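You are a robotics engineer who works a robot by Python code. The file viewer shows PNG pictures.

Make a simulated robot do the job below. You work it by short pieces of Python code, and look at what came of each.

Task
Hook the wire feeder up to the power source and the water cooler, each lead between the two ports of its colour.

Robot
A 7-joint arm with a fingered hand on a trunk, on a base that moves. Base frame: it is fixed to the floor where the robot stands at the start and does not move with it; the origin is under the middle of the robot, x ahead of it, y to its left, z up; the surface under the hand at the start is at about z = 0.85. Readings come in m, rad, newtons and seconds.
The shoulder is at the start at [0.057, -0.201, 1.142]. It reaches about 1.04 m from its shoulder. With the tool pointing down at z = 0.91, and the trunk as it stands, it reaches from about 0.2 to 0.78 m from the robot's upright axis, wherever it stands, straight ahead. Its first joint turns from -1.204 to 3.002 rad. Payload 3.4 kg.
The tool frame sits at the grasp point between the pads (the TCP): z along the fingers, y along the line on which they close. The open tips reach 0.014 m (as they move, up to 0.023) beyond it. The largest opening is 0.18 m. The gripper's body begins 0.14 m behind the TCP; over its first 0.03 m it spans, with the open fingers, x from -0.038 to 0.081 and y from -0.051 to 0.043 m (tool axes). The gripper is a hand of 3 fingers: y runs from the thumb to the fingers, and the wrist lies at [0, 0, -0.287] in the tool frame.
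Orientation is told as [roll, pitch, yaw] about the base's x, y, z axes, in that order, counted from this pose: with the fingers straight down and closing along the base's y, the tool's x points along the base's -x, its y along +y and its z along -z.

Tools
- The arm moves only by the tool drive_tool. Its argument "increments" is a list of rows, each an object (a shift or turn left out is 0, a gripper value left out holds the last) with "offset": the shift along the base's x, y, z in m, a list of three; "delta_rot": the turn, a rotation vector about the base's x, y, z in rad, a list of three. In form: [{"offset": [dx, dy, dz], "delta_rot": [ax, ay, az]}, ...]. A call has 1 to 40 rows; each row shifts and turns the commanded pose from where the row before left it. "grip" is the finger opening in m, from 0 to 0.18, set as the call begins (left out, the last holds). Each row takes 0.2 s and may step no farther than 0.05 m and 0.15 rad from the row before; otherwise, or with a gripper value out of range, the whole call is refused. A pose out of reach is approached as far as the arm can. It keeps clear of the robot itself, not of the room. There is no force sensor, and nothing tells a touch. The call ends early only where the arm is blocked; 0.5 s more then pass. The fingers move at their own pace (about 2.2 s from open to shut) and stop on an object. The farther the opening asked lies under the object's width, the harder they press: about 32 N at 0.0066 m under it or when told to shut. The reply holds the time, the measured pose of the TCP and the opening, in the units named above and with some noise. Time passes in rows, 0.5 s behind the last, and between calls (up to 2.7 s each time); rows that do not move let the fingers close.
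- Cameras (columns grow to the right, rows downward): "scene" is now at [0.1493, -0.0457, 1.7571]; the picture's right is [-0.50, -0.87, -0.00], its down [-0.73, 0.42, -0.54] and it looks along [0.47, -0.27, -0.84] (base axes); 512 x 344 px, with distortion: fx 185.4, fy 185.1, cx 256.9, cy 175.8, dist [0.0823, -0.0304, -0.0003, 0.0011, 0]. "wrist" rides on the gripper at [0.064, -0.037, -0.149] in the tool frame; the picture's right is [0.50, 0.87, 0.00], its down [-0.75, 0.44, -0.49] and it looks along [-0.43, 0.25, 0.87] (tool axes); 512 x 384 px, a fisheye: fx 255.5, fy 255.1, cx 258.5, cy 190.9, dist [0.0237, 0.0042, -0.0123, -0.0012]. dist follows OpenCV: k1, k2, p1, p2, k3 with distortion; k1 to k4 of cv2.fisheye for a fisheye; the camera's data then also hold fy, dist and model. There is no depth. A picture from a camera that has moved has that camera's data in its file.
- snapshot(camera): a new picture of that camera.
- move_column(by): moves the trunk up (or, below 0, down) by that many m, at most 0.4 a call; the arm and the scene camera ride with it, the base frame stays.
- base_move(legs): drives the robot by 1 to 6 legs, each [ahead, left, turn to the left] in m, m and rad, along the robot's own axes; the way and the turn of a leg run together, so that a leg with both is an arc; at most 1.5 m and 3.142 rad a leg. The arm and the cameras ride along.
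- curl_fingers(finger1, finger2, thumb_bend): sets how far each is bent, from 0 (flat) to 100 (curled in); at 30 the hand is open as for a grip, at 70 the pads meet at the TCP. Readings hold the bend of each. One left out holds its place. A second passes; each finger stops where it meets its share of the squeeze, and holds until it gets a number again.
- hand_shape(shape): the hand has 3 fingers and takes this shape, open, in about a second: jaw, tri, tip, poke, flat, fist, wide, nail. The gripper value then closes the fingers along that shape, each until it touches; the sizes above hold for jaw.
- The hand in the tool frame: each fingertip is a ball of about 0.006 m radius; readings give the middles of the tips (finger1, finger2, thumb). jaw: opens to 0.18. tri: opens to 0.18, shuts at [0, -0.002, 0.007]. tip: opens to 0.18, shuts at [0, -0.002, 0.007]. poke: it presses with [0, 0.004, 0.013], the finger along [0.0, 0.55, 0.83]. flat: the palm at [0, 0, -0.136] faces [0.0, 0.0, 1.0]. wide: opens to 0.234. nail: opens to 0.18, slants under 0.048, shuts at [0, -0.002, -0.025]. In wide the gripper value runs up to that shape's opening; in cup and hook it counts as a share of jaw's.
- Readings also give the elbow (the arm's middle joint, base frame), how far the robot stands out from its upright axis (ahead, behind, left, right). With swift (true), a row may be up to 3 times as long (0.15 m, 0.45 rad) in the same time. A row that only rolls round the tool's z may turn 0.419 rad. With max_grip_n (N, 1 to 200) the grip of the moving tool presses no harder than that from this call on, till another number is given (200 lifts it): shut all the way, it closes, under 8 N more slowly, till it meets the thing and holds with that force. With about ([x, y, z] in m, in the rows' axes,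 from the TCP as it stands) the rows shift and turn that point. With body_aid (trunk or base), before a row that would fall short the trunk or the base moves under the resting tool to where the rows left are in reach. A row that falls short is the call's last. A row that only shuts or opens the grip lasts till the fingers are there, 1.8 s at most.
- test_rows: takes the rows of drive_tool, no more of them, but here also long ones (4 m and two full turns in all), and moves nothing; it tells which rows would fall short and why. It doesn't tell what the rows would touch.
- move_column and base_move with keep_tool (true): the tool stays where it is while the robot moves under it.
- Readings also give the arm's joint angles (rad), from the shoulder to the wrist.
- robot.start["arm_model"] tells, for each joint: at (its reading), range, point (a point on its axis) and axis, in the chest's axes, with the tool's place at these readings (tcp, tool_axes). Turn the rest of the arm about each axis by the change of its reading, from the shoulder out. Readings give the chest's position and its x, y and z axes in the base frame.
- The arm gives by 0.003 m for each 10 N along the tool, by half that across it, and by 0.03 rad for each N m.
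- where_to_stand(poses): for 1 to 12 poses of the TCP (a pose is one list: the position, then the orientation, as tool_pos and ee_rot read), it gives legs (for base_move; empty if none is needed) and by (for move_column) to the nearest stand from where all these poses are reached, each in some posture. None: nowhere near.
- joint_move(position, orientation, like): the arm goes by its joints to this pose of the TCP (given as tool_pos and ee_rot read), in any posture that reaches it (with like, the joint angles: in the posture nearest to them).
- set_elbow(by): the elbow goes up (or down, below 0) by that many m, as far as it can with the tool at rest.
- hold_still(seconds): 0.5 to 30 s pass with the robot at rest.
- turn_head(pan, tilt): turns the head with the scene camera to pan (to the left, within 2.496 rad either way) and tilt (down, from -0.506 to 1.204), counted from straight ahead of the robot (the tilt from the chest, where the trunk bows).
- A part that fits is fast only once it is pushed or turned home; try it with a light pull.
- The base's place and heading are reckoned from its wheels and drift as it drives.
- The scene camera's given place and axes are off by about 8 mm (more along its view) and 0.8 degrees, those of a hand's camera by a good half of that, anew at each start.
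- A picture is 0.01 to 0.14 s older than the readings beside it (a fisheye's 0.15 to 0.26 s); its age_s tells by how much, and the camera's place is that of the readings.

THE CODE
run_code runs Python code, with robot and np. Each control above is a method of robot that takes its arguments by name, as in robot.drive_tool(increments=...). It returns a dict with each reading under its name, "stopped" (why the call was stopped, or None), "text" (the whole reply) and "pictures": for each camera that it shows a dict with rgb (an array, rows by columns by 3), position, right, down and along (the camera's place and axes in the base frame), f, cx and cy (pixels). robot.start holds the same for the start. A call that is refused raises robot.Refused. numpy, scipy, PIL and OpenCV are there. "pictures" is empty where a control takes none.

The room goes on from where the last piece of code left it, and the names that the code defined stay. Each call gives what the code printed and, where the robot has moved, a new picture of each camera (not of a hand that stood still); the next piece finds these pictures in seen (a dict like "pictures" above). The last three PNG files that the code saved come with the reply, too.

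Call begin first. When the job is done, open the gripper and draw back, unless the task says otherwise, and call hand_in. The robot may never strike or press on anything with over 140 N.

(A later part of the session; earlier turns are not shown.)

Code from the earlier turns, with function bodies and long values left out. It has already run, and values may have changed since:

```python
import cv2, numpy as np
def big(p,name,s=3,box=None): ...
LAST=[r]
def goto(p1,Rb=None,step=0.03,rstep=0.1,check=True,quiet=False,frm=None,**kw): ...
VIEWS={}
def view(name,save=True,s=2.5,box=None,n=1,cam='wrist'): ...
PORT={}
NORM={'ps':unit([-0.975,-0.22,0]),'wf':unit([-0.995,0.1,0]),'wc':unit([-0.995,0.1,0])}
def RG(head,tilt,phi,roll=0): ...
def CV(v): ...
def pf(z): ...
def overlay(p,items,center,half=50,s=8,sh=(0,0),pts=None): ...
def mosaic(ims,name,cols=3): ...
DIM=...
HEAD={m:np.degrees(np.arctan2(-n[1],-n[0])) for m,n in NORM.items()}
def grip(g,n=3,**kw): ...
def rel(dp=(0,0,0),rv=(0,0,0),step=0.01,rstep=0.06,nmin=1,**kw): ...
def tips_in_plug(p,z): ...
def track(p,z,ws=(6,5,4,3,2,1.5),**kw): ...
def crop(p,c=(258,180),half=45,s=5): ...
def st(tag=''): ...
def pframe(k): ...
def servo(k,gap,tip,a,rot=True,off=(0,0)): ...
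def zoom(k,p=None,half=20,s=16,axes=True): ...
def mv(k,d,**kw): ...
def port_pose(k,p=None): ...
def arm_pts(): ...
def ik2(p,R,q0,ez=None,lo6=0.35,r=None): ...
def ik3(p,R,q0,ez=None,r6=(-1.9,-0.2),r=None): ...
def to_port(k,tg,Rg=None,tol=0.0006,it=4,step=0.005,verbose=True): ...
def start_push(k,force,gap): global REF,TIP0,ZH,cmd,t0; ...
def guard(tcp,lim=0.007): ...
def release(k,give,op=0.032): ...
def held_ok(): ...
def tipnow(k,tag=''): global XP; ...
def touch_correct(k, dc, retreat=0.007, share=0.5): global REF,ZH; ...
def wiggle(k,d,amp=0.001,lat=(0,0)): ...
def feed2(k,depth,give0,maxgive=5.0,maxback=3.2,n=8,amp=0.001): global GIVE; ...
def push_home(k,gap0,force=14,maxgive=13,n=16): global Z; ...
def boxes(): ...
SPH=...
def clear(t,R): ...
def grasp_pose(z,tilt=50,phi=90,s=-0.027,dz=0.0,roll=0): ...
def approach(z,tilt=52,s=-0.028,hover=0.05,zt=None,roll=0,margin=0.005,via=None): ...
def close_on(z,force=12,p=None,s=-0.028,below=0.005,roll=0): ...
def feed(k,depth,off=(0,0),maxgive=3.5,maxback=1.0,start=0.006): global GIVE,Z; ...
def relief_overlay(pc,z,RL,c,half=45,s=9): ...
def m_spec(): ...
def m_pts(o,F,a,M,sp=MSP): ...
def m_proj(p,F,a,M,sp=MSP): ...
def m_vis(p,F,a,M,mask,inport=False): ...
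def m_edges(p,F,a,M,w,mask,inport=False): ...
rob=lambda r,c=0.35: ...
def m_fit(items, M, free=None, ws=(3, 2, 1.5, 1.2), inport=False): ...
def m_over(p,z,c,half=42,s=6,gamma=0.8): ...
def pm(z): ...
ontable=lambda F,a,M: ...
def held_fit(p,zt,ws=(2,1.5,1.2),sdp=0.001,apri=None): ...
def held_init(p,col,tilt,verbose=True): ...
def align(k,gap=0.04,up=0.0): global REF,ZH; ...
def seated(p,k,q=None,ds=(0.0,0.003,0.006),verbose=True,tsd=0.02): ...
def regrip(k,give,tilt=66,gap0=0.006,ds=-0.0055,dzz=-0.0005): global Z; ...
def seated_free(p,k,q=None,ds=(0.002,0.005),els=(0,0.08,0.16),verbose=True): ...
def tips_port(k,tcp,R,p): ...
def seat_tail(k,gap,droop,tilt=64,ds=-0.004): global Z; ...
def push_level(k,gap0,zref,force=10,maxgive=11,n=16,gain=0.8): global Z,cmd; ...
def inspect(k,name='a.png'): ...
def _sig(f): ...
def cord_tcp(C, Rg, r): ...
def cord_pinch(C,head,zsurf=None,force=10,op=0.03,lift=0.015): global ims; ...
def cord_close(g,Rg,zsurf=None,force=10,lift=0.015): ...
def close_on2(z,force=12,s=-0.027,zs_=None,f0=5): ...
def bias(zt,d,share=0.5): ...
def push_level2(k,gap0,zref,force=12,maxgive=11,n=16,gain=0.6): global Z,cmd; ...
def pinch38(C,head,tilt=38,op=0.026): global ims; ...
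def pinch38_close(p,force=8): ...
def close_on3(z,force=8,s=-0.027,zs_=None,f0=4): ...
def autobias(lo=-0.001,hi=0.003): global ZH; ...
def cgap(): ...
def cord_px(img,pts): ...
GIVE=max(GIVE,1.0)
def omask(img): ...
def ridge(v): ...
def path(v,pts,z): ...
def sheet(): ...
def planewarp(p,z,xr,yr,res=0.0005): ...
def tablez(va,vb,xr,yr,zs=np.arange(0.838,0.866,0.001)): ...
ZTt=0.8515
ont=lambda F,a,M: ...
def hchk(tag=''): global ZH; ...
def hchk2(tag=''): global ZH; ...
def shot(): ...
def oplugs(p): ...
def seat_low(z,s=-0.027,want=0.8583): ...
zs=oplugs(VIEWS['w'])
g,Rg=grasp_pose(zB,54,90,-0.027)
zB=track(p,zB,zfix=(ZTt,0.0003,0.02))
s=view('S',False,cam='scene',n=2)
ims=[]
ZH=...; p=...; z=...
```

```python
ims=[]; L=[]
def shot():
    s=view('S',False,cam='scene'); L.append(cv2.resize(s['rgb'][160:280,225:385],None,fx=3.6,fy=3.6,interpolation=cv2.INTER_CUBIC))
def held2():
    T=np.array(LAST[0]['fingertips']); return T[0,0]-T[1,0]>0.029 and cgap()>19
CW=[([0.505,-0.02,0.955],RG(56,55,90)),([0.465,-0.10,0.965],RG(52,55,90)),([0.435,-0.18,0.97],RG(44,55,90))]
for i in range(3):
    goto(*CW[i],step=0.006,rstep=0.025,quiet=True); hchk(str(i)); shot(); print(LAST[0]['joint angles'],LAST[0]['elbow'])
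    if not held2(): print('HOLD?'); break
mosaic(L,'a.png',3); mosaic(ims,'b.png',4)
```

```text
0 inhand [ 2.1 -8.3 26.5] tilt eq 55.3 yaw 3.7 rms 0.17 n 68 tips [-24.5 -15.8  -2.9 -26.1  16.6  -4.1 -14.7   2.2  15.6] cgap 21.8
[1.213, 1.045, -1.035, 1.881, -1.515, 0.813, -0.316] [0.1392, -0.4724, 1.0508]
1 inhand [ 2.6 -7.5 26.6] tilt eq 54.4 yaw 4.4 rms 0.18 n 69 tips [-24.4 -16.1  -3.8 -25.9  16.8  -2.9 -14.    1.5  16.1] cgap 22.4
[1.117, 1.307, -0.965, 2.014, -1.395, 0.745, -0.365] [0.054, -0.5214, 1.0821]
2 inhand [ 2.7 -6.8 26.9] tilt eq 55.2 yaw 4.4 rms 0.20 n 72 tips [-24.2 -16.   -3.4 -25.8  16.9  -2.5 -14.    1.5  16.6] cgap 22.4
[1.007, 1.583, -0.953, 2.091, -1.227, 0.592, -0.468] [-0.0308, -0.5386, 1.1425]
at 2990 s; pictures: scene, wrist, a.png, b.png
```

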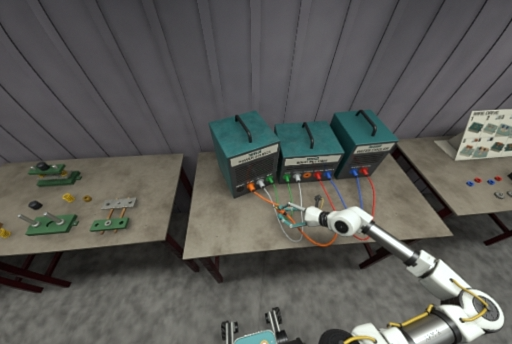

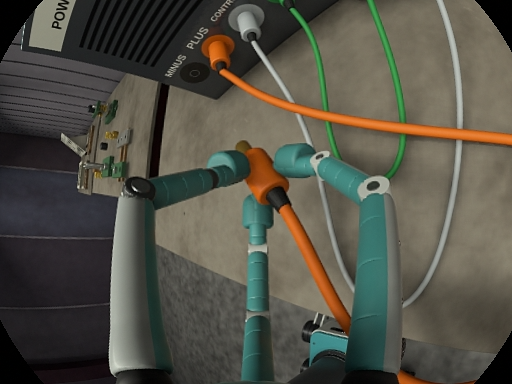

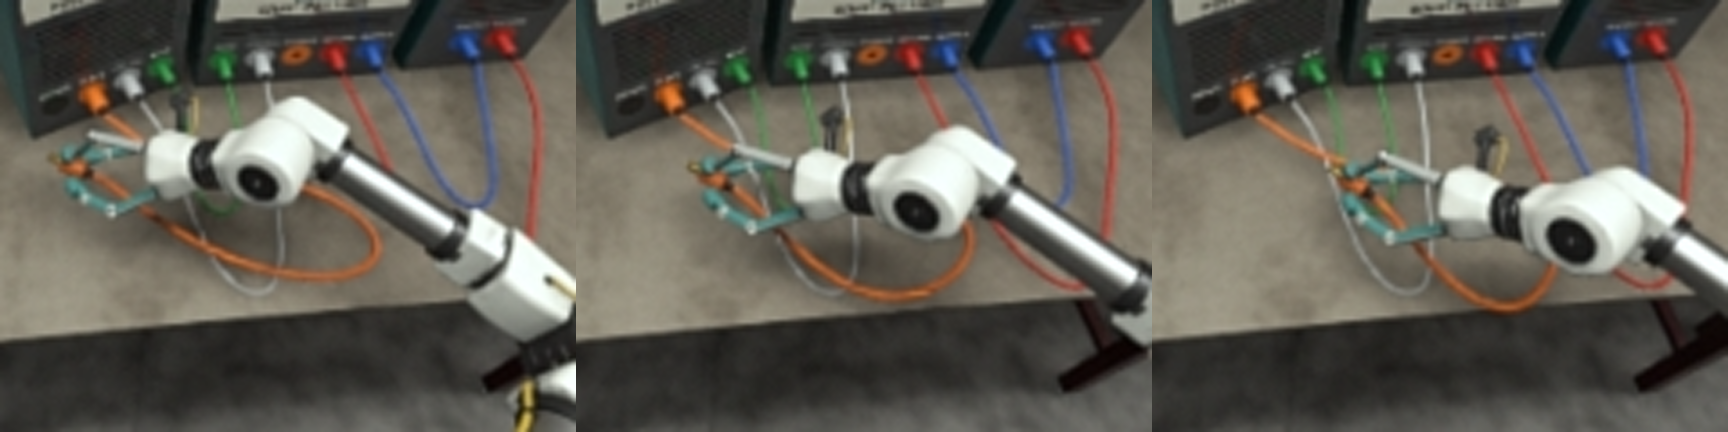

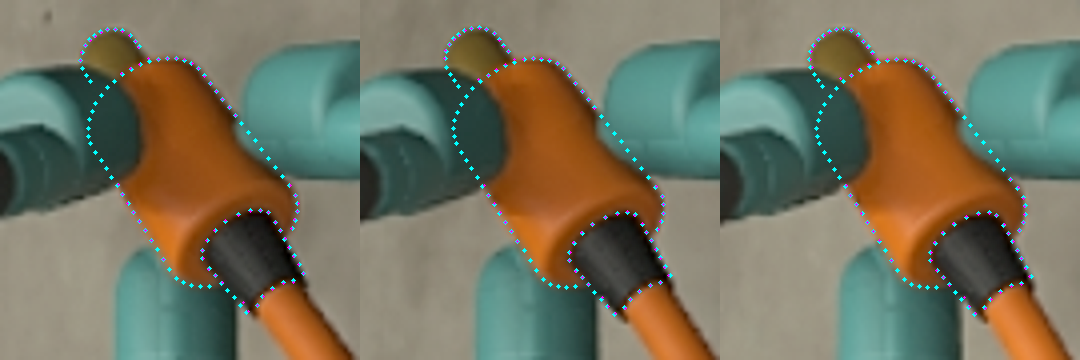

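```python
ims=[]; L=[]; K='wf_orange'
CW=[([0.435,-0.25,0.975],RG(28,48,90)),([0.455,-0.32,0.975],RG(12,48,90)),([0.50,-0.375,0.965],RG(-3,50,90))]
for i in range(3):
    goto(*CW[i],step=0.006,rstep=0.025,quiet=True); hchk(str(i)); shot(); print(LAST[0]['joint angles'],LAST[0]['elbow'])
    if not held2(): print('HOLD?'); break
mosaic(L,'a.png',3); mosaic(ims,'b.png',4)
```

```text
0 inhand [ 2.8 -6.6 27.1] tilt eq 54.9 yaw 4.8 rms 0.21 n 69 tips [-25.1 -16.4  -2.2 -25.9  16.7  -2.4 -14.    1.8  16.9] cgap 22.4
[1.033, 1.665, -0.848, 2.129, -1.499, 0.75, 0.0] [-0.0554, -0.5403, 1.1615]
1 inhand [ 3.  -6.3 27.2] tilt eq 55.7 yaw 5.4 rms 0.18 n 70 tips [-24.8 -16.5  -2.3 -26.   16.6  -2.4 -14.2   1.7  17. ] cgap 22.4
[1.026, 1.688, -0.806, 2.108, -1.721, 0.81, 0.349] [-0.0639, -0.5393, 1.1676]
2 inhand [ 3.1 -6.3 27.1] tilt eq 56.2 yaw 5.5 rms 0.16 n 73 tips [-24.7 -16.4  -2.5 -26.   16.8  -2.6 -14.3   1.8  16.9] cgap 22.4
[1.026, 1.573, -0.773, 2.033, -2.012, 0.941, 0.658] [-0.0287, -0.5353, 1.1431]
at 3003 s; pictures: scene, wrist, a.png, b.png
```

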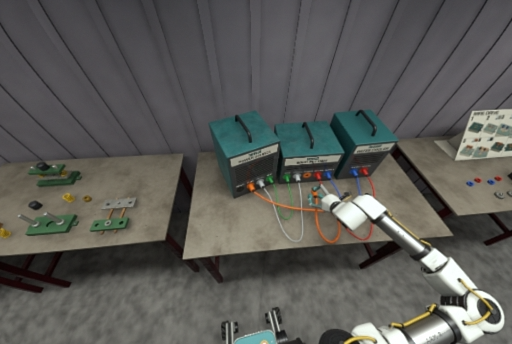

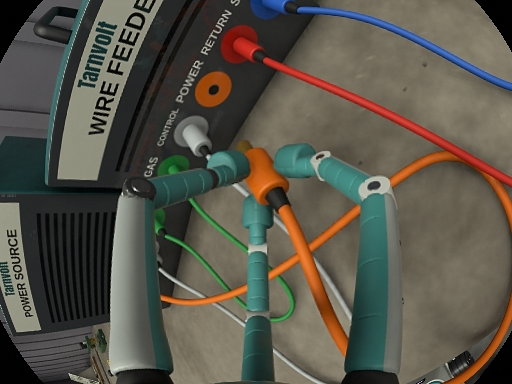

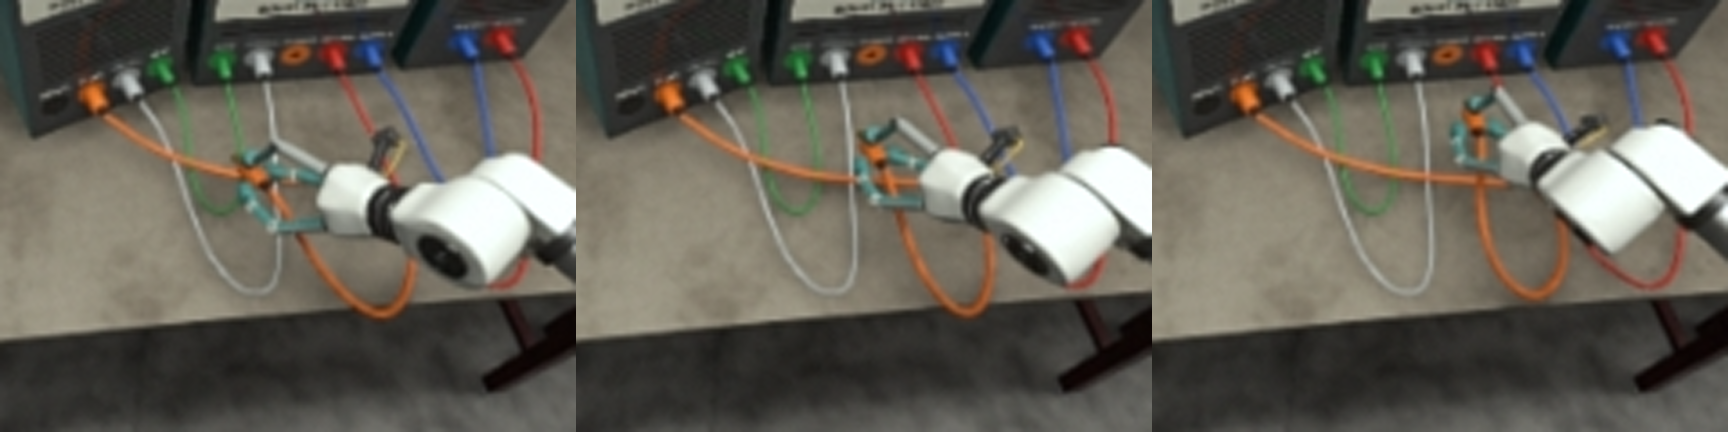

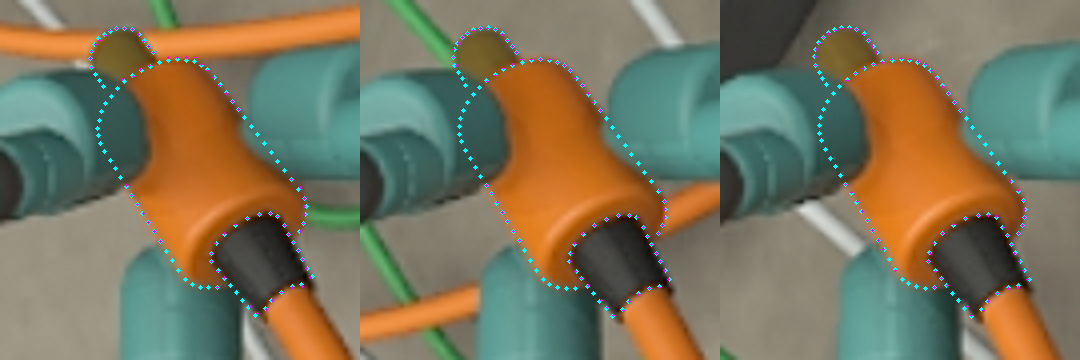

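```python
ims=[]
goto(PORT[K]+NORM['wf']*0.097+[0,0.002,0.006],RG(HEAD['wf']+5,56,90),step=0.006,rstep=0.025); hchk('c'); print(held2(),LAST[0]['elbow'])
if held2():
    Z=[align(K,0.035)]; autobias(-0.0015,0.003)
    tip,s=tipnow(K,'cor'); a=pframe(K)@port_pose(K,VIEWS['_i'])[1]@ZH['a']; servo(K,0.012,tip,a)
    tip,s=tipnow(K,'at12'); Z.append(zoom(K,s=8,half=25)); print(XP[:6],LAST[0]['joint angles'])
    mosaic(Z,'a.png')
```

```text
at [ 0.5549 -0.3869  0.9296] err mm [-0.1 -0.1 -0.9] rot err [-0.005  0.003  0.001] q [0.96, 1.494, -0.817, 1.904, -2.128, 0.735, 0.621]
c inhand [ 3.4 -6.3 27.2] tilt eq 56.1 yaw 6.3 rms 0.13 n 71 tips [-24.6 -16.5  -2.5 -26.3  16.6  -2.4 -14.4   1.8  17. ] cgap 22.4
True [-0.0053, -0.5376, 1.1169]
align tip [-53.8  -0.1  -3.2] yaw -1.3 el -0.3 [ 0.0034 -0.0063  0.0271] [ 0.1106 -0.5524  0.8262] rms 0.14 n 72
again [ 0.0047 -0.0056  0.0266] [ 0.1474 -0.527   0.837 ] tip [ 0.0077 -0.0162  0.0434] was [ 0.0057 -0.0174  0.0437] rms 0.17 n 70 [0.997, 1.452, -0.852, 1.834, -2.094, 0.709, 0.543]
bias 0.95 s -25.0
cor tip [-34.2   0.6  -1.2] yaw -1.0 el -0.6 back 0.1 across 0.2 m0.99 | tips [ 17  10   7 -16   9   8   0 -12   6]
at12 tip [-11.3  -0.8  -0.7] yaw -0.3 el -0.2 back 0.3 across 0.1 m0.99 | tips [ 17  10   7 -16   9   8   0 -12   6]
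[-0.0007 -0.0002 -0.001  -0.0009 -0.0017 -0.0013] [1.007, 1.398, -0.846, 1.754, -2.061, 0.7, 0.457]
at 3012 s; pictures: scene, wrist, a.png
```

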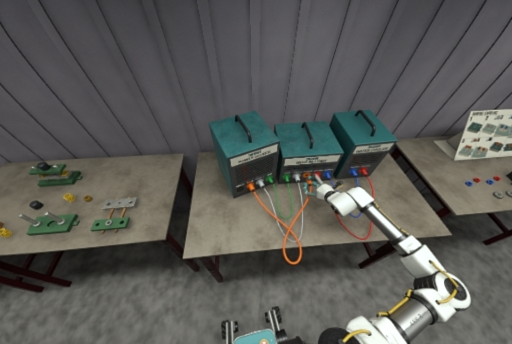

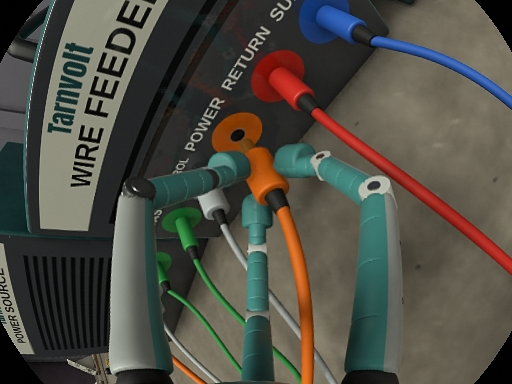

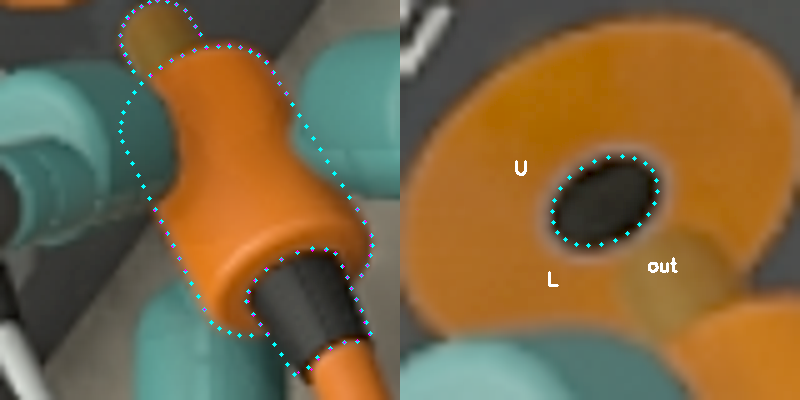

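```python
tipf=lambda z:z['F']+z['a']*z['D'][3]
old=ZH
mv(K,[-0.012,0,0],step=0.004)
p=view('_i',False,n=5); z,zt=held_fit(p,ZH,ws=(3,2,1.5,1.2)); print('refit',zt['F'],zt['a'],'tip',tipf(zt),'rms %.2f n %d'%(z['rms'],z['n']),'old tip',tipf(old),tips_in_plug(p,z).ravel())
ZH=zt; REF=p; Z=[m_over(CV(p),z,(255,178),45,5)]
ZH=bias(ZH,0.0012,0.9)
tip,s=tipnow(K,'cor'); a=pframe(K)@port_pose(K,VIEWS['_i'])[1]@ZH['a']; servo(K,0.012,tip,a)
tip,s=tipnow(K,'at12'); Z.append(zoom(K,s=8,half=25)); print(LAST[0]['joint angles'])
mosaic(Z,'a.png')
```

```text
refit [ 0.0047 -0.0057  0.0265] [ 0.1475 -0.5332  0.833 ] tip [ 0.0076 -0.0165  0.0433] rms 0.17 n 68 old tip [ 0.0062 -0.0167  0.0449] [-23.2 -15.9  -3.  -26.2  17.1  -2.9 -14.4   2.7  16.4]
cor tip [-23.5  -1.1  -1.4] yaw -0.9 el -0.6 back -0.1 across -0.2 m0.99 | tips [ 17  10   7 -16   9   8   0 -12   6]
at12 tip [-12.   -0.6   1.2] yaw -0.2 el 0.1 back 0.3 across -0.2 m0.99 | tips [ 17  10   7 -16   9   8   0 -12   6]
[0.997, 1.41, -0.845, 1.752, -2.037, 0.667, 0.426]
at 3016 s; pictures: scene, wrist, a.png
```

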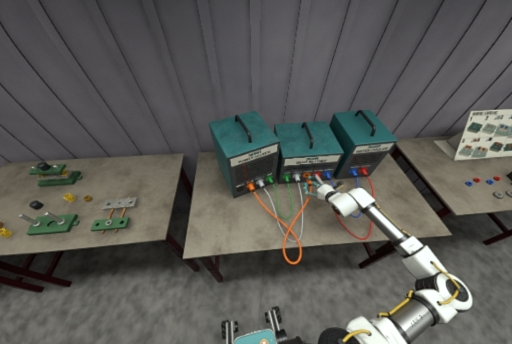

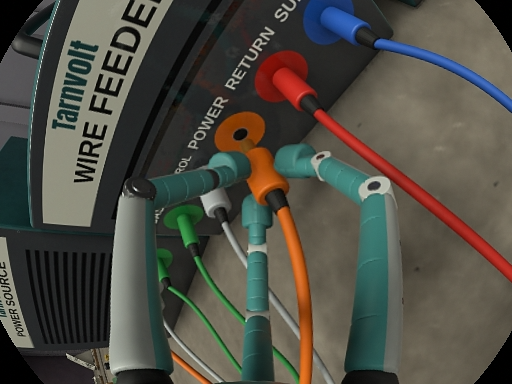

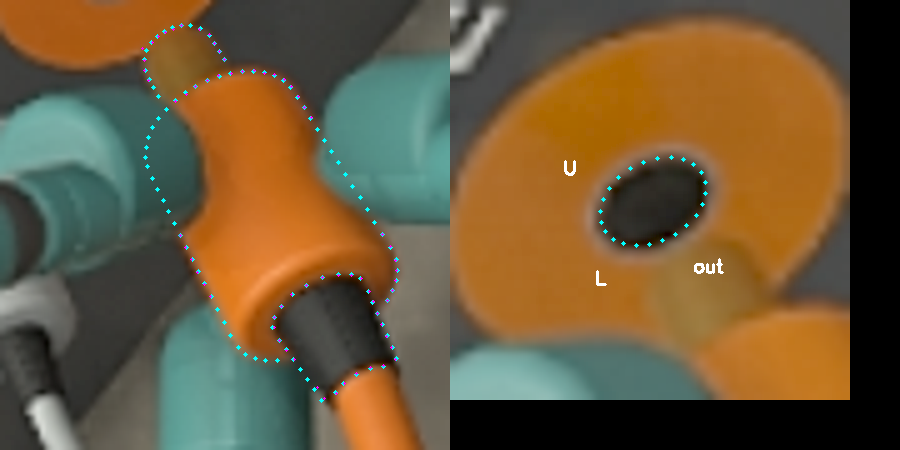

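```python
Z=[]; dep=feed(K,0.005,maxgive=2.5); print(dep,GIVE); mosaic(Z,'a.png',4)
```

```text
a tip [-12.   -0.6   1.2] yaw -0.2 el 0.2 back 0.1 across -0.3 m0.99 | tips [ 17  10   7 -16   9   8   0 -12   6]
g tip [-12.5   0.1  -0.6] yaw -0.2 el 0.2 back 0.1 across -0.3 m0.99 | tips [ 17  10   7 -16   9   8   0 -12   6]
g tip [-7.9  0.3 -0.2] yaw -0.2 el 0.2 back 0.2 across -0.5 m0.99 | tips [ 17  10   7 -16   9   8   0 -12   6]
g tip [-6.5 -0.2  0.1] yaw -0.2 el 0.1 back 0.7 across -0.5 m0.98 | tips [ 17  10   7 -16   9   8   0 -12   6]
0 tip [-5.  -0.4  0.3] yaw -0.2 el 0.2 back 0.7 across -0.5 m0.99 | tips [ 17  10   7 -16   9   8   0 -12   6]
        depth -5.0 give 0.0
1 tip [-3.4  0.2  0.5] yaw -0.2 el 0.1 back 1.0 across -0.4 m0.99 | tips [ 17  11   7 -16   9   8   0 -11   6]
        depth -3.7 give -0.0
2 tip [-1.5  0.3 -0.3] yaw -0.2 el 0.1 back 0.9 across -0.6 m0.99 | tips [ 17  11   7 -16   8   8   0 -11   6]
        depth -1.7 give -0.5
3 tip [ 0.4 -0.3  0.4] yaw -0.2 el 0.1 back 0.9 across -0.6 m0.99 | tips [ 17  11   7 -16   8   8   0 -11   6]
        depth 0.2 give -0.9
4 tip [ 1.6 -0.6  0.6] yaw -0.2 el 0.2 back 1.0 across -0.7 m0.99 | tips [ 17  11   7 -16   8   8   0 -11   6]
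        depth 1.2 give -0.5
5 tip [ 1.8 -0.2 -0.2] yaw -0.2 el 0.1 back 1.4 across -0.4 m0.98 | tips [ 17  11   7 -16  10   8   0 -11   6]
        depth 1.1 give 0.7
6 tip [ 2.3  0.2 -0.1] yaw -0.3 el 0.1 back 1.9 across -0.8 m0.98 | tips [ 17  11   7 -16   9   7   0 -11   6]
        depth 1.1 give 1.8
1.0546028728368935 1.7567775393212866
at 3040 s; pictures: scene, wrist, a.png
```

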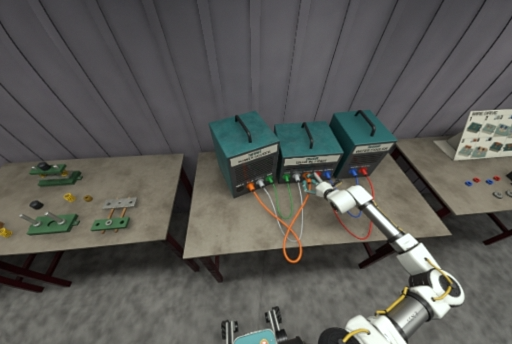

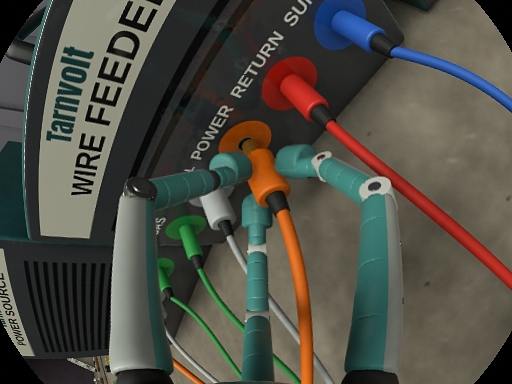

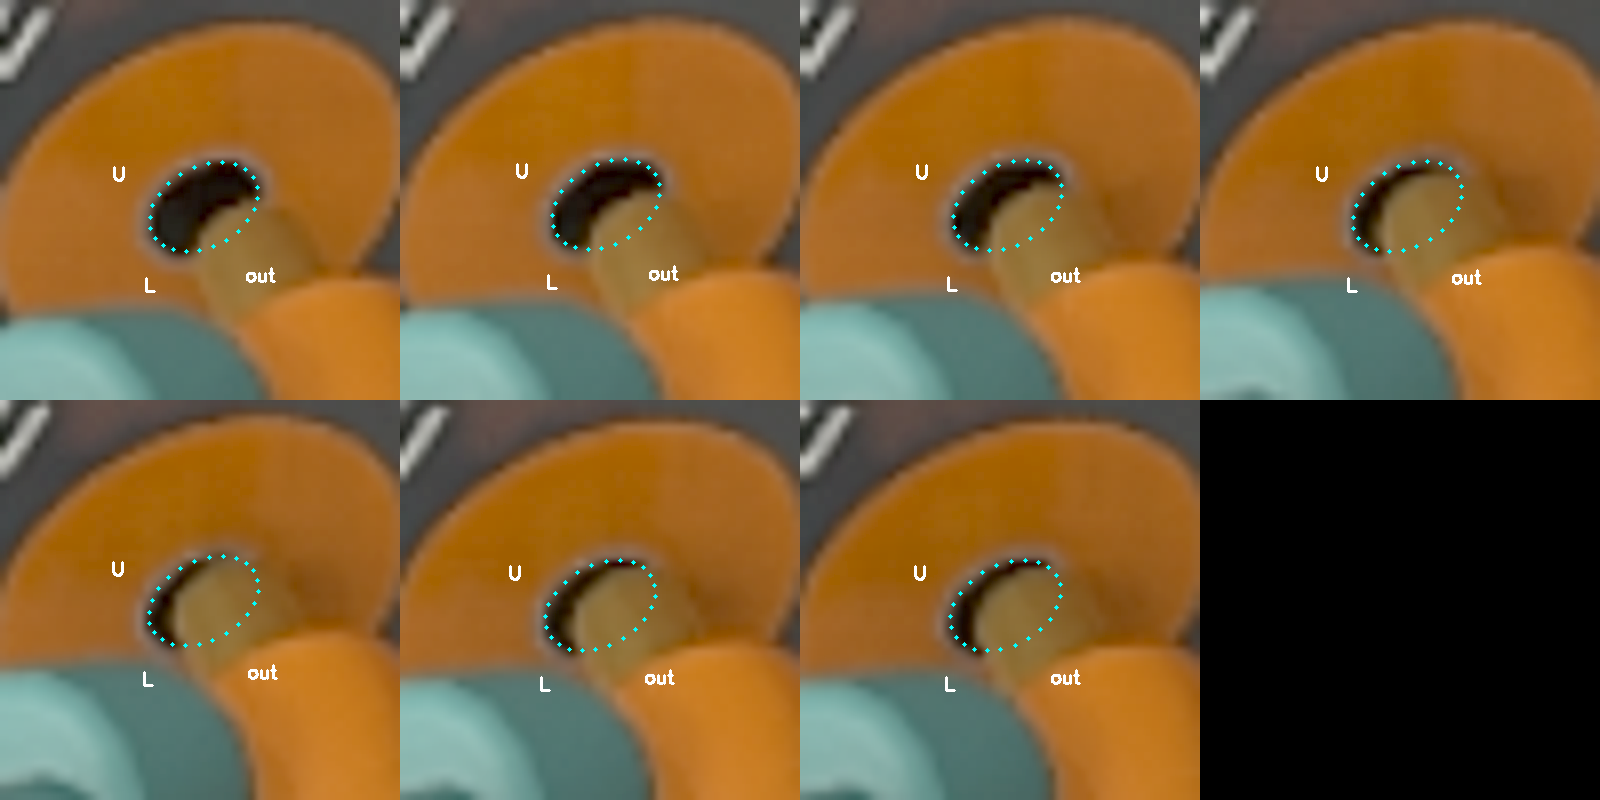

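```python
mv(K,[-0.006,0,0],step=0.003)
p=view('_i',False,n=3); z,zt=held_fit(p,ZH,ws=(3,2,1.5,1.2)); print('refit',zt['F'],zt['a'],'tip',tipf(zt),'rms %.2f n %d'%(z['rms'],z['n']),'old tip',tipf(ZH),tips_in_plug(p,z).ravel())
ZH=zt; REF=p; Z=[m_over(CV(p),z,(255,178),45,5)]
ZH=bias(ZH,0.0012,0.9)
tip,s=tipnow(K,'cor'); a=pframe(K)@port_pose(K,VIEWS['_i'])[1]@ZH['a']; servo(K,0.004,tip,a,off=(0.0002,0))
tip,s=tipnow(K,'at4'); Z.append(zoom(K,s=8,half=25)); print(LAST[0]['joint angles'])
mosaic(Z,'a.png')
```

```text
refit [ 0.0051 -0.0043  0.0262] [ 0.1666 -0.5023  0.8485] tip [ 0.0084 -0.0144  0.0433] rms 0.19 n 70 old tip [ 0.0071 -0.0163  0.0449] [-20.9 -15.9  -1.9 -25.5  16.9  -1.5 -14.7   2.8  16.1]
cor tip [-1.8 -0.8 -2.1] yaw -1.3 el -1.7 back 0.0 across 0.0 m1.00 | tips [ 17   9   7 -16   8   8   0 -11   6]
at4 tip [-4.3  0.5 -0.4] yaw 0.1 el -0.2 back -0.1 across -0.2 m0.99 | tips [ 17   9   7 -16   8   8   0 -11   6]
[0.981, 1.401, -0.845, 1.726, -2.019, 0.613, 0.377]
at 3043 s; pictures: scene, wrist, a.png
```

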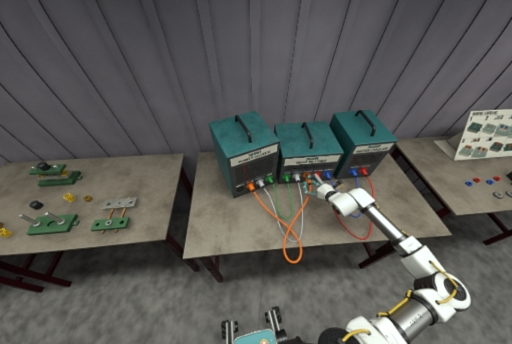

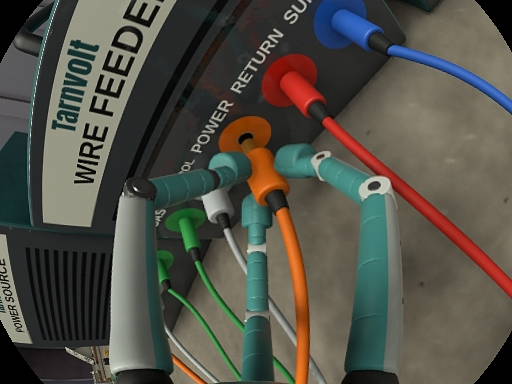

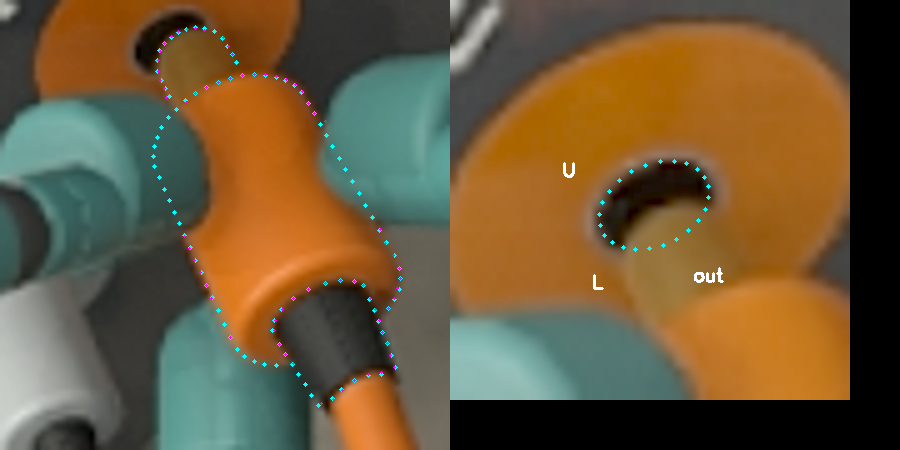

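```python
Z=[]; d0=tip[0]; c=0
for stp in (0.0035,0.0025,0.002,0.002):
    mv(K,[stp,*(0.6*(np.array([0.0002,0.0])-tip[1:]))],step=0.003); c+=stp
    tip,s=tipnow(K,'f'); GIVE=(c-(tip[0]-d0))*1000; dep=tip[0]*1000-s[0]; print('   depth %.1f give %.1f'%(dep,GIVE)); Z.append(zoom(K,s=8,half=25))
    if GIVE>2.2 or s[0]>1.3 or not held_ok(): break
mosaic(Z,'a.png',4)
```

```text
f tip [-0.7 -0.5  0.3] yaw 0.1 el -0.2 back -0.1 across -0.2 m0.99 | tips [ 17   9   7 -16   8   8   0 -11   6]
   depth -0.7 give -0.1
f tip [ 1.9  0.2 -0.3] yaw 0.1 el -0.2 back 0.0 across 0.0 m0.99 | tips [ 17   9   7 -16   8   8   0 -11   6]
   depth 1.9 give -0.2
f tip [3.8 0.3 0.3] yaw 0.1 el -0.2 back 0.2 across -0.1 m0.99 | tips [ 17   9   7 -16   8   8   0 -11   6]
   depth 3.6 give -0.1
f tip [5.4 0.4 0.2] yaw 0.0 el -0.1 back 0.4 across -0.2 m0.98 | tips [ 17  11   7 -16   8   8   0 -11   6]
   depth 5.0 give 0.3
at 3048 s; pictures: scene, wrist, a.png
```

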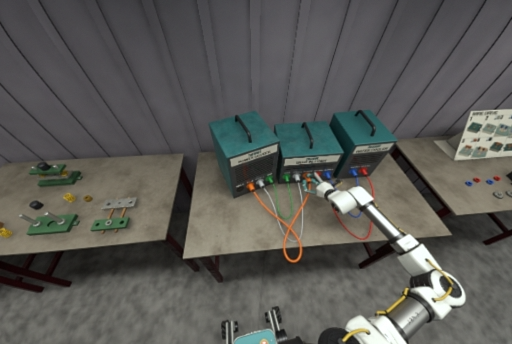

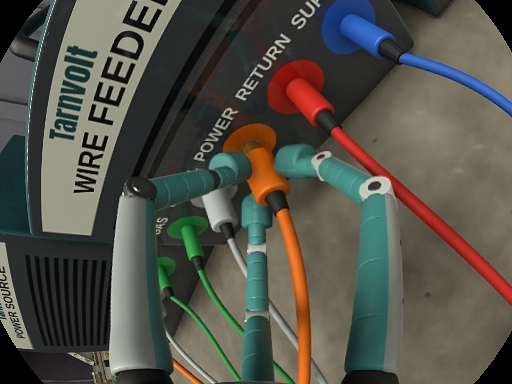

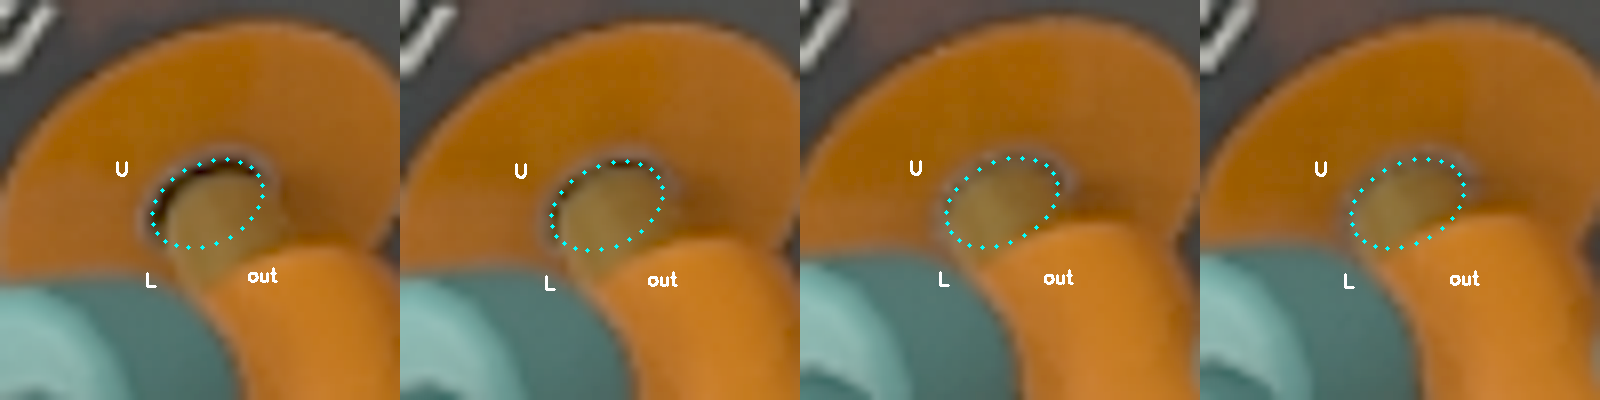

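```python
Z=[]
for stp in (0.002,0.002,0.002,0.002,0.0015):
    mv(K,[stp,*(0.5*(np.array([0.0002,0.0002])-tip[1:]))],step=0.003); c+=stp
    tip,s=tipnow(K,'f'); GIVE=(c-(tip[0]-d0))*1000; dep=tip[0]*1000-s[0]; print('   depth %.1f give %.1f'%(dep,GIVE))
    if GIVE>2.0 or s[0]>1.8 or not held_ok(): break
if dep<12.5 and held_ok(): dep=feed2(K,0.0130,GIVE,maxgive=4.5,maxback=3.2,n=8)
p=view('_i',False,n=3); z,q=seated_free(p,K,ds=(0.005,0.008,0.011)); mosaic([m_over(q,z,(255,170),45,6)],'a.png')
```

```text
f tip [ 6.4  0.7 -0.2] yaw 0.0 el -0.3 back 0.8 across -0.2 m0.98 | tips [ 17  11   7 -16   8   8   0 -11   6]
   depth 5.6 give 1.3
f tip [ 8.   0.8 -0.3] yaw 0.0 el -0.3 back 1.5 across -0.1 m0.98 | tips [ 17  11   7 -16   9   8   0 -11   6]
   depth 6.5 give 1.7
f tip [9.  0.3 0.1] yaw 0.1 el -0.4 back 1.8 across -0.0 m0.98 | tips [ 17  11   7 -16   9   8   0 -11   5]
   depth 7.2 give 2.7
s tip [9.  0.4 0.1] yaw 0.1 el -0.3 back 1.8 across -0.0 m0.98 | tips [ 17  11   7 -16   9   8   0 -11   5]
0 tip [11.6 -0.  -0. ] yaw 0.1 el -0.3 back 1.2 across 0.3 m0.99 | tips [ 17  11   7 -16   9   8   0 -10   6]
        depth 10.4 give 1.6
1 tip [12.9  0.1 -0.2] yaw 0.1 el -0.3 back 1.2 across 0.3 m0.99 | tips [ 17  11   7 -16   9   8   0 -10   6]
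        depth 11.7 give 1.8
2 tip [14.   0.   0.4] yaw 0.1 el -0.4 back 1.2 across 0.1 m0.98 | tips [ 17  11   7 -16   9   8   0 -10   6]
        depth 12.8 give 2.2
3 tip [15.3  0.3  0.1] yaw 0.1 el -0.4 back 1.9 across 0.2 m0.98 | tips [ 17  11   7 -16   9   8   0 -11   4]
        depth 13.4 give 2.5
wf_orange front face [-6.65 -0.15  0.78] rear [-42.6    0.59  -0.41] rms 0.18 54
at 3063 s; pictures: scene, wrist, a.png
```

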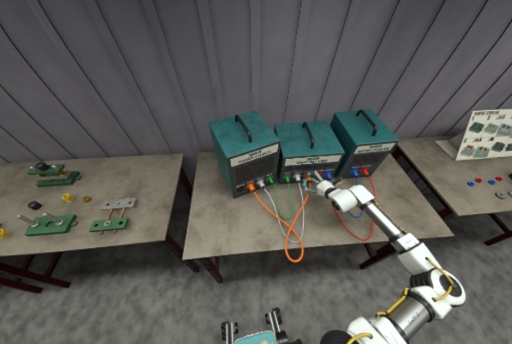

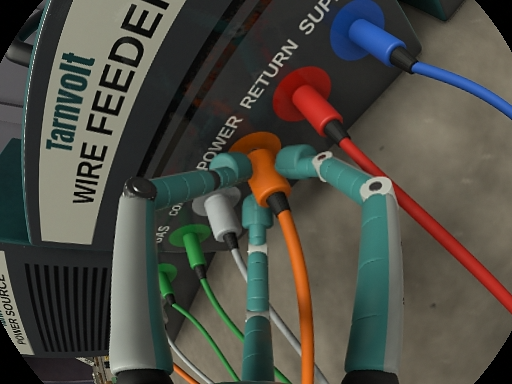

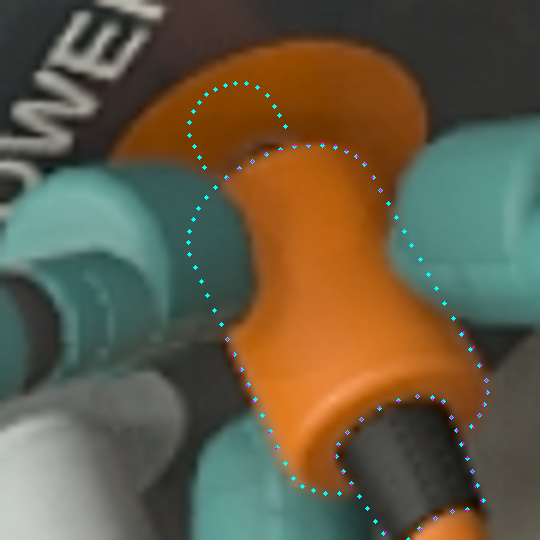

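```python
dep=feed2(K,0.0145,GIVE,maxgive=3.6,maxback=2.8,n=2)
mv(K,[-max(GIVE-1.5,0)/1000,0,0],step=0.003)
grip(2*DIM['orange'][0]+0.014,max_grip_n=8)
mv(K,[-0.004,0,0.0],step=0.003)
p=view('_i',False,n=3); z,q=seated_free(p,K,ds=(0.005,0.008,0.011)); mosaic([m_over(q,z,(255,170),45,6)],'a.png')
tcp,R,q,p=port_pose(K,p); print(np.round(tips_port(K,tcp,R,p)*1000,1))
```

```text
s tip [15.3  0.3  0.1] yaw 0.1 el -0.4 back 1.9 across 0.2 m0.98 | tips [ 17  11   7 -16   9   8   0 -11   4]
0 tip [15.4  0.3  0.1] yaw 0.1 el -0.4 back 1.9 across 0.2 m0.98 | tips [ 17  11   7 -16   9   8   0 -11   4]
        depth 13.6 give 2.8
1 tip [15.6  0.5 -0. ] yaw -0.0 el -0.4 back 1.9 across 0.2 m0.98 | tips [ 17  11   7 -17   9   7  -1 -11   6]
        depth 13.7 give 3.1
wf_orange front face [-6.64 -0.37  1.06] rear [-42.59   0.5   -0.04] rms 0.19 79
[[-31.3 -21.3  -4.5]
 [-38.1  24.6  -4.7]
 [-14.7   4.5  29.5]]
at 3072 s; pictures: scene, wrist, a.png
```

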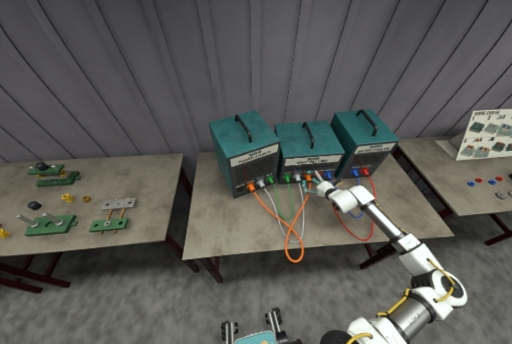

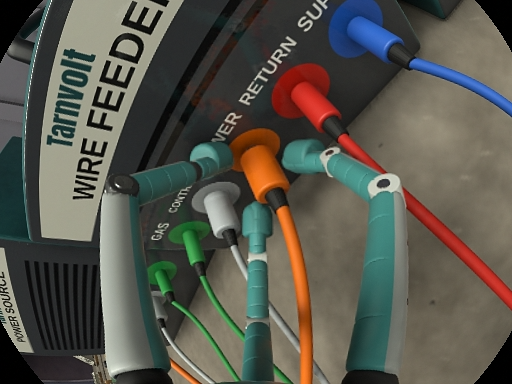

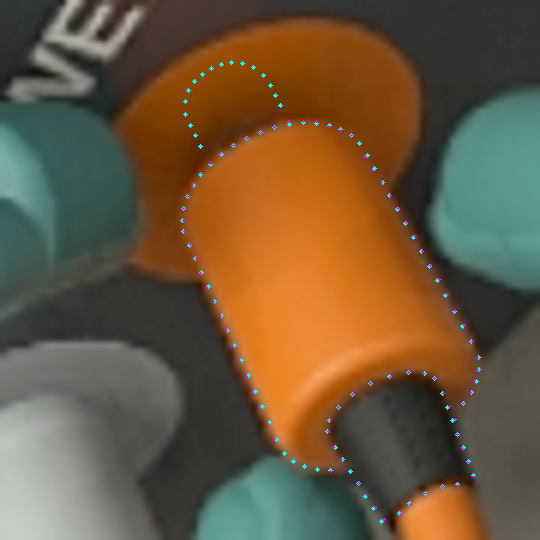

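```python
gap=0.0058
z=seat_tail(K,gap,0.0006,tilt=64,ds=-0.0045); print(LAST[0]['joint angles'],np.round(np.array(LAST[0]['fingertips'])*1000,1).ravel())
mosaic(Z+[crop(VIEWS['_i'],(255,170),40,5)],'a.png')
```

```text
to_port [-52.6   0.    2. ] -> [-52.5  -0.4   1.9]
closed [-48.7  -8.9  -6.1 -47.8   8.9  -7.1 -37.2  -1.1  17.2]
wf_orange front face [-6.95 -0.16  0.99] rear [-42.9    0.71  -0.16] rms 0.19 47
[1.011, 1.395, -0.878, 1.874, -2.447, 0.717, 0.89] [  8.6   5.5   7.1  -9.2   6.1   8.4   0.6 -20.4   7.2]
at 3078 s; pictures: scene, wrist, a.png
```

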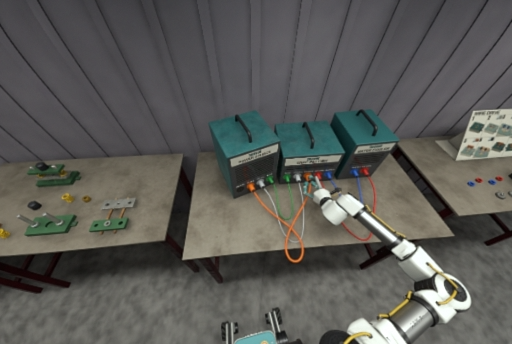

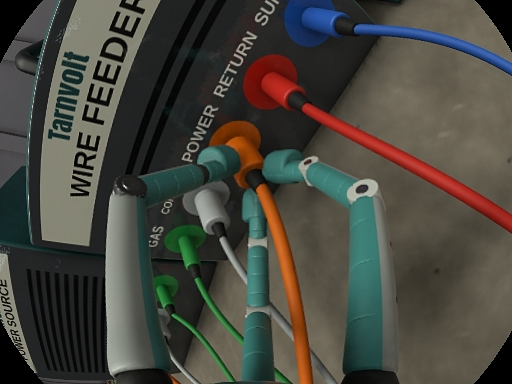

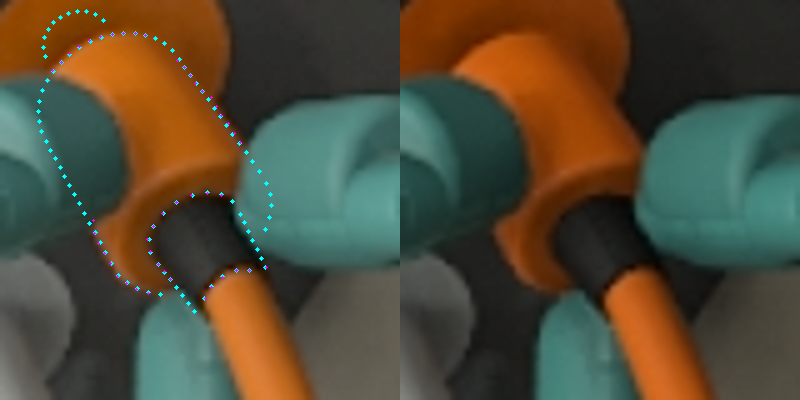

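```python
give,gap=push_level2(K,gap,0.0059,maxgive=10.5); print(give,gap); mosaic(Z,'a.png',4)
```

```text
cmd   0.0 tcp [-52.6  -0.4   2.1] give   0.0 gap  5.82 side  0.0 | tips [  9   6   7  -9   6   8   1 -20   7]
        tips in port [-48.7  -8.9  -6.  -47.8   8.9  -7.1 -37.2  -1.1  17.2] err [-0.  -0.6]
cmd   2.0 tcp [-52.2  -0.5   2.4] give   1.5 gap  5.99 side -0.0 | tips [  9   6   7 -10   6   8   0 -19   6]
        tips in port [-48.2  -9.   -5.8 -48.3   9.6  -6.5 -38.8  -0.9  16.8] err [ 0.3 -0.6]
cmd   4.0 tcp [-51.8  -0.6   2.5] give   3.2 gap  6.05 side -0.2 | tips [  9   6   7 -10   6   8   0 -18   7]
        tips in port [-47.9  -9.1  -5.7 -47.9   9.5  -6.4 -37.6  -0.4  16. ] err [ 0.2 -0.9]
cmd   6.0 tcp [-51.2  -0.3   2.7] give   4.5 gap  6.31 side -0.3 | tips [  9   7   7 -10   8   8   0 -18   7]
        tips in port [-48.   -9.6  -6.9 -47.1   9.6  -7.8 -36.9  -0.2  16.2] err [ 0.  -1.5]
cmd   8.0 tcp [-50.6  -0.6   2.9] give   6.0 gap  6.28 side -0.6 | tips [  9   8   7 -10   8   8   0 -17   4]
        tips in port [-47.9  -9.1  -7.8 -46.5   9.4  -7.6 -39.2  -0.5  16.2] err [ 0.2 -1.6]
cmd  10.0 tcp [-49.8  -0.8   3.6] give   7.1 gap  6.19 side -0.8 | tips [  9   8   7 -10   9   7   0 -15   5]
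        tips in port [-47.1  -9.4  -7.1 -47.6   8.9  -7.2 -38.6  -0.7  15.1] err [-0.2 -1.9]
cmd  12.0 tcp [-48.4  -0.6   4.4] give   7.8 gap  4.72 side -0.6 | tips [  8   9   8 -10  10   6   0 -15   5]
        tips in port [-45.7  -8.8  -7.3 -47.4   9.4  -7.7 -37.2  -0.5  15.9] err [ 0.3 -1.7]
cmd  14.0 tcp [-44.1  -0.7   4.9] give   5.5 gap -0.18 side -0.5 | tips [  8   9   8 -10  10   6   0 -15   5]
        tips in port [-41.4  -8.9  -6.8 -43.    9.3  -7.3 -33.   -0.6  16.4] err [ 0.2 -1.2]
cmd  16.0 tcp [-43.9  -1.    5.5] give   7.3 gap -0.90 side -0.4 | tips [  8   9   8 -10  10   6   0 -15   5]
        tips in port [-41.2  -9.1  -6.2 -42.8   9.1  -6.7 -32.7  -0.8  17. ] err [-0.  -0.6]
cmd  18.0 tcp [-43.8  -1.1   5.6] give   9.1 gap -0.88 side -0.4 | tips [  8   9   8 -10  10   6   0 -15   5]
        tips in port [-41.   -9.2  -6.2 -42.7   9.   -6.6 -32.6  -0.9  17. ] err [-0.1 -0.6]
9.13144358915415 -0.8814029147639182
at 3091 s; pictures: scene, wrist, a.png
```

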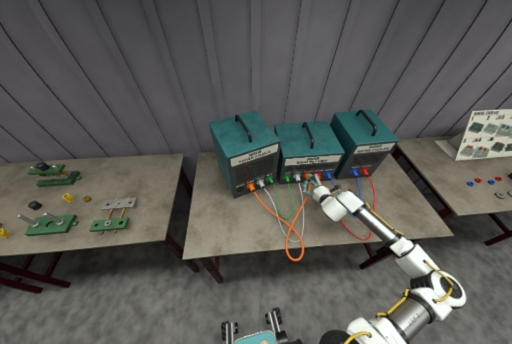

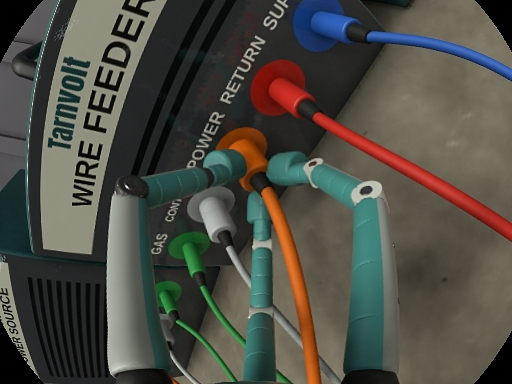

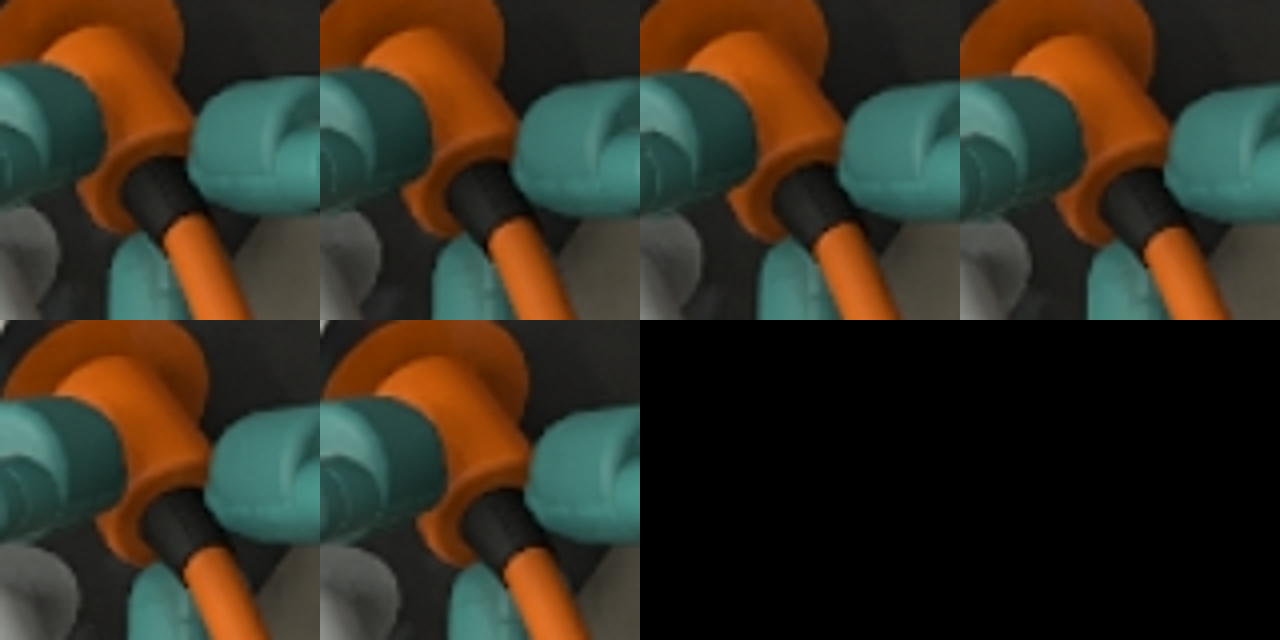

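```python
release(K,give,op=0.048); inspect(K,'b.png')
s=view('S',False,cam='scene',n=2)
```

```text
wf_orange front face [-0.57 -0.32  0.92] rear [-36.54   0.22   0.71] rms 0.16 74
at 3099 s; pictures: scene, wrist, b.png
```

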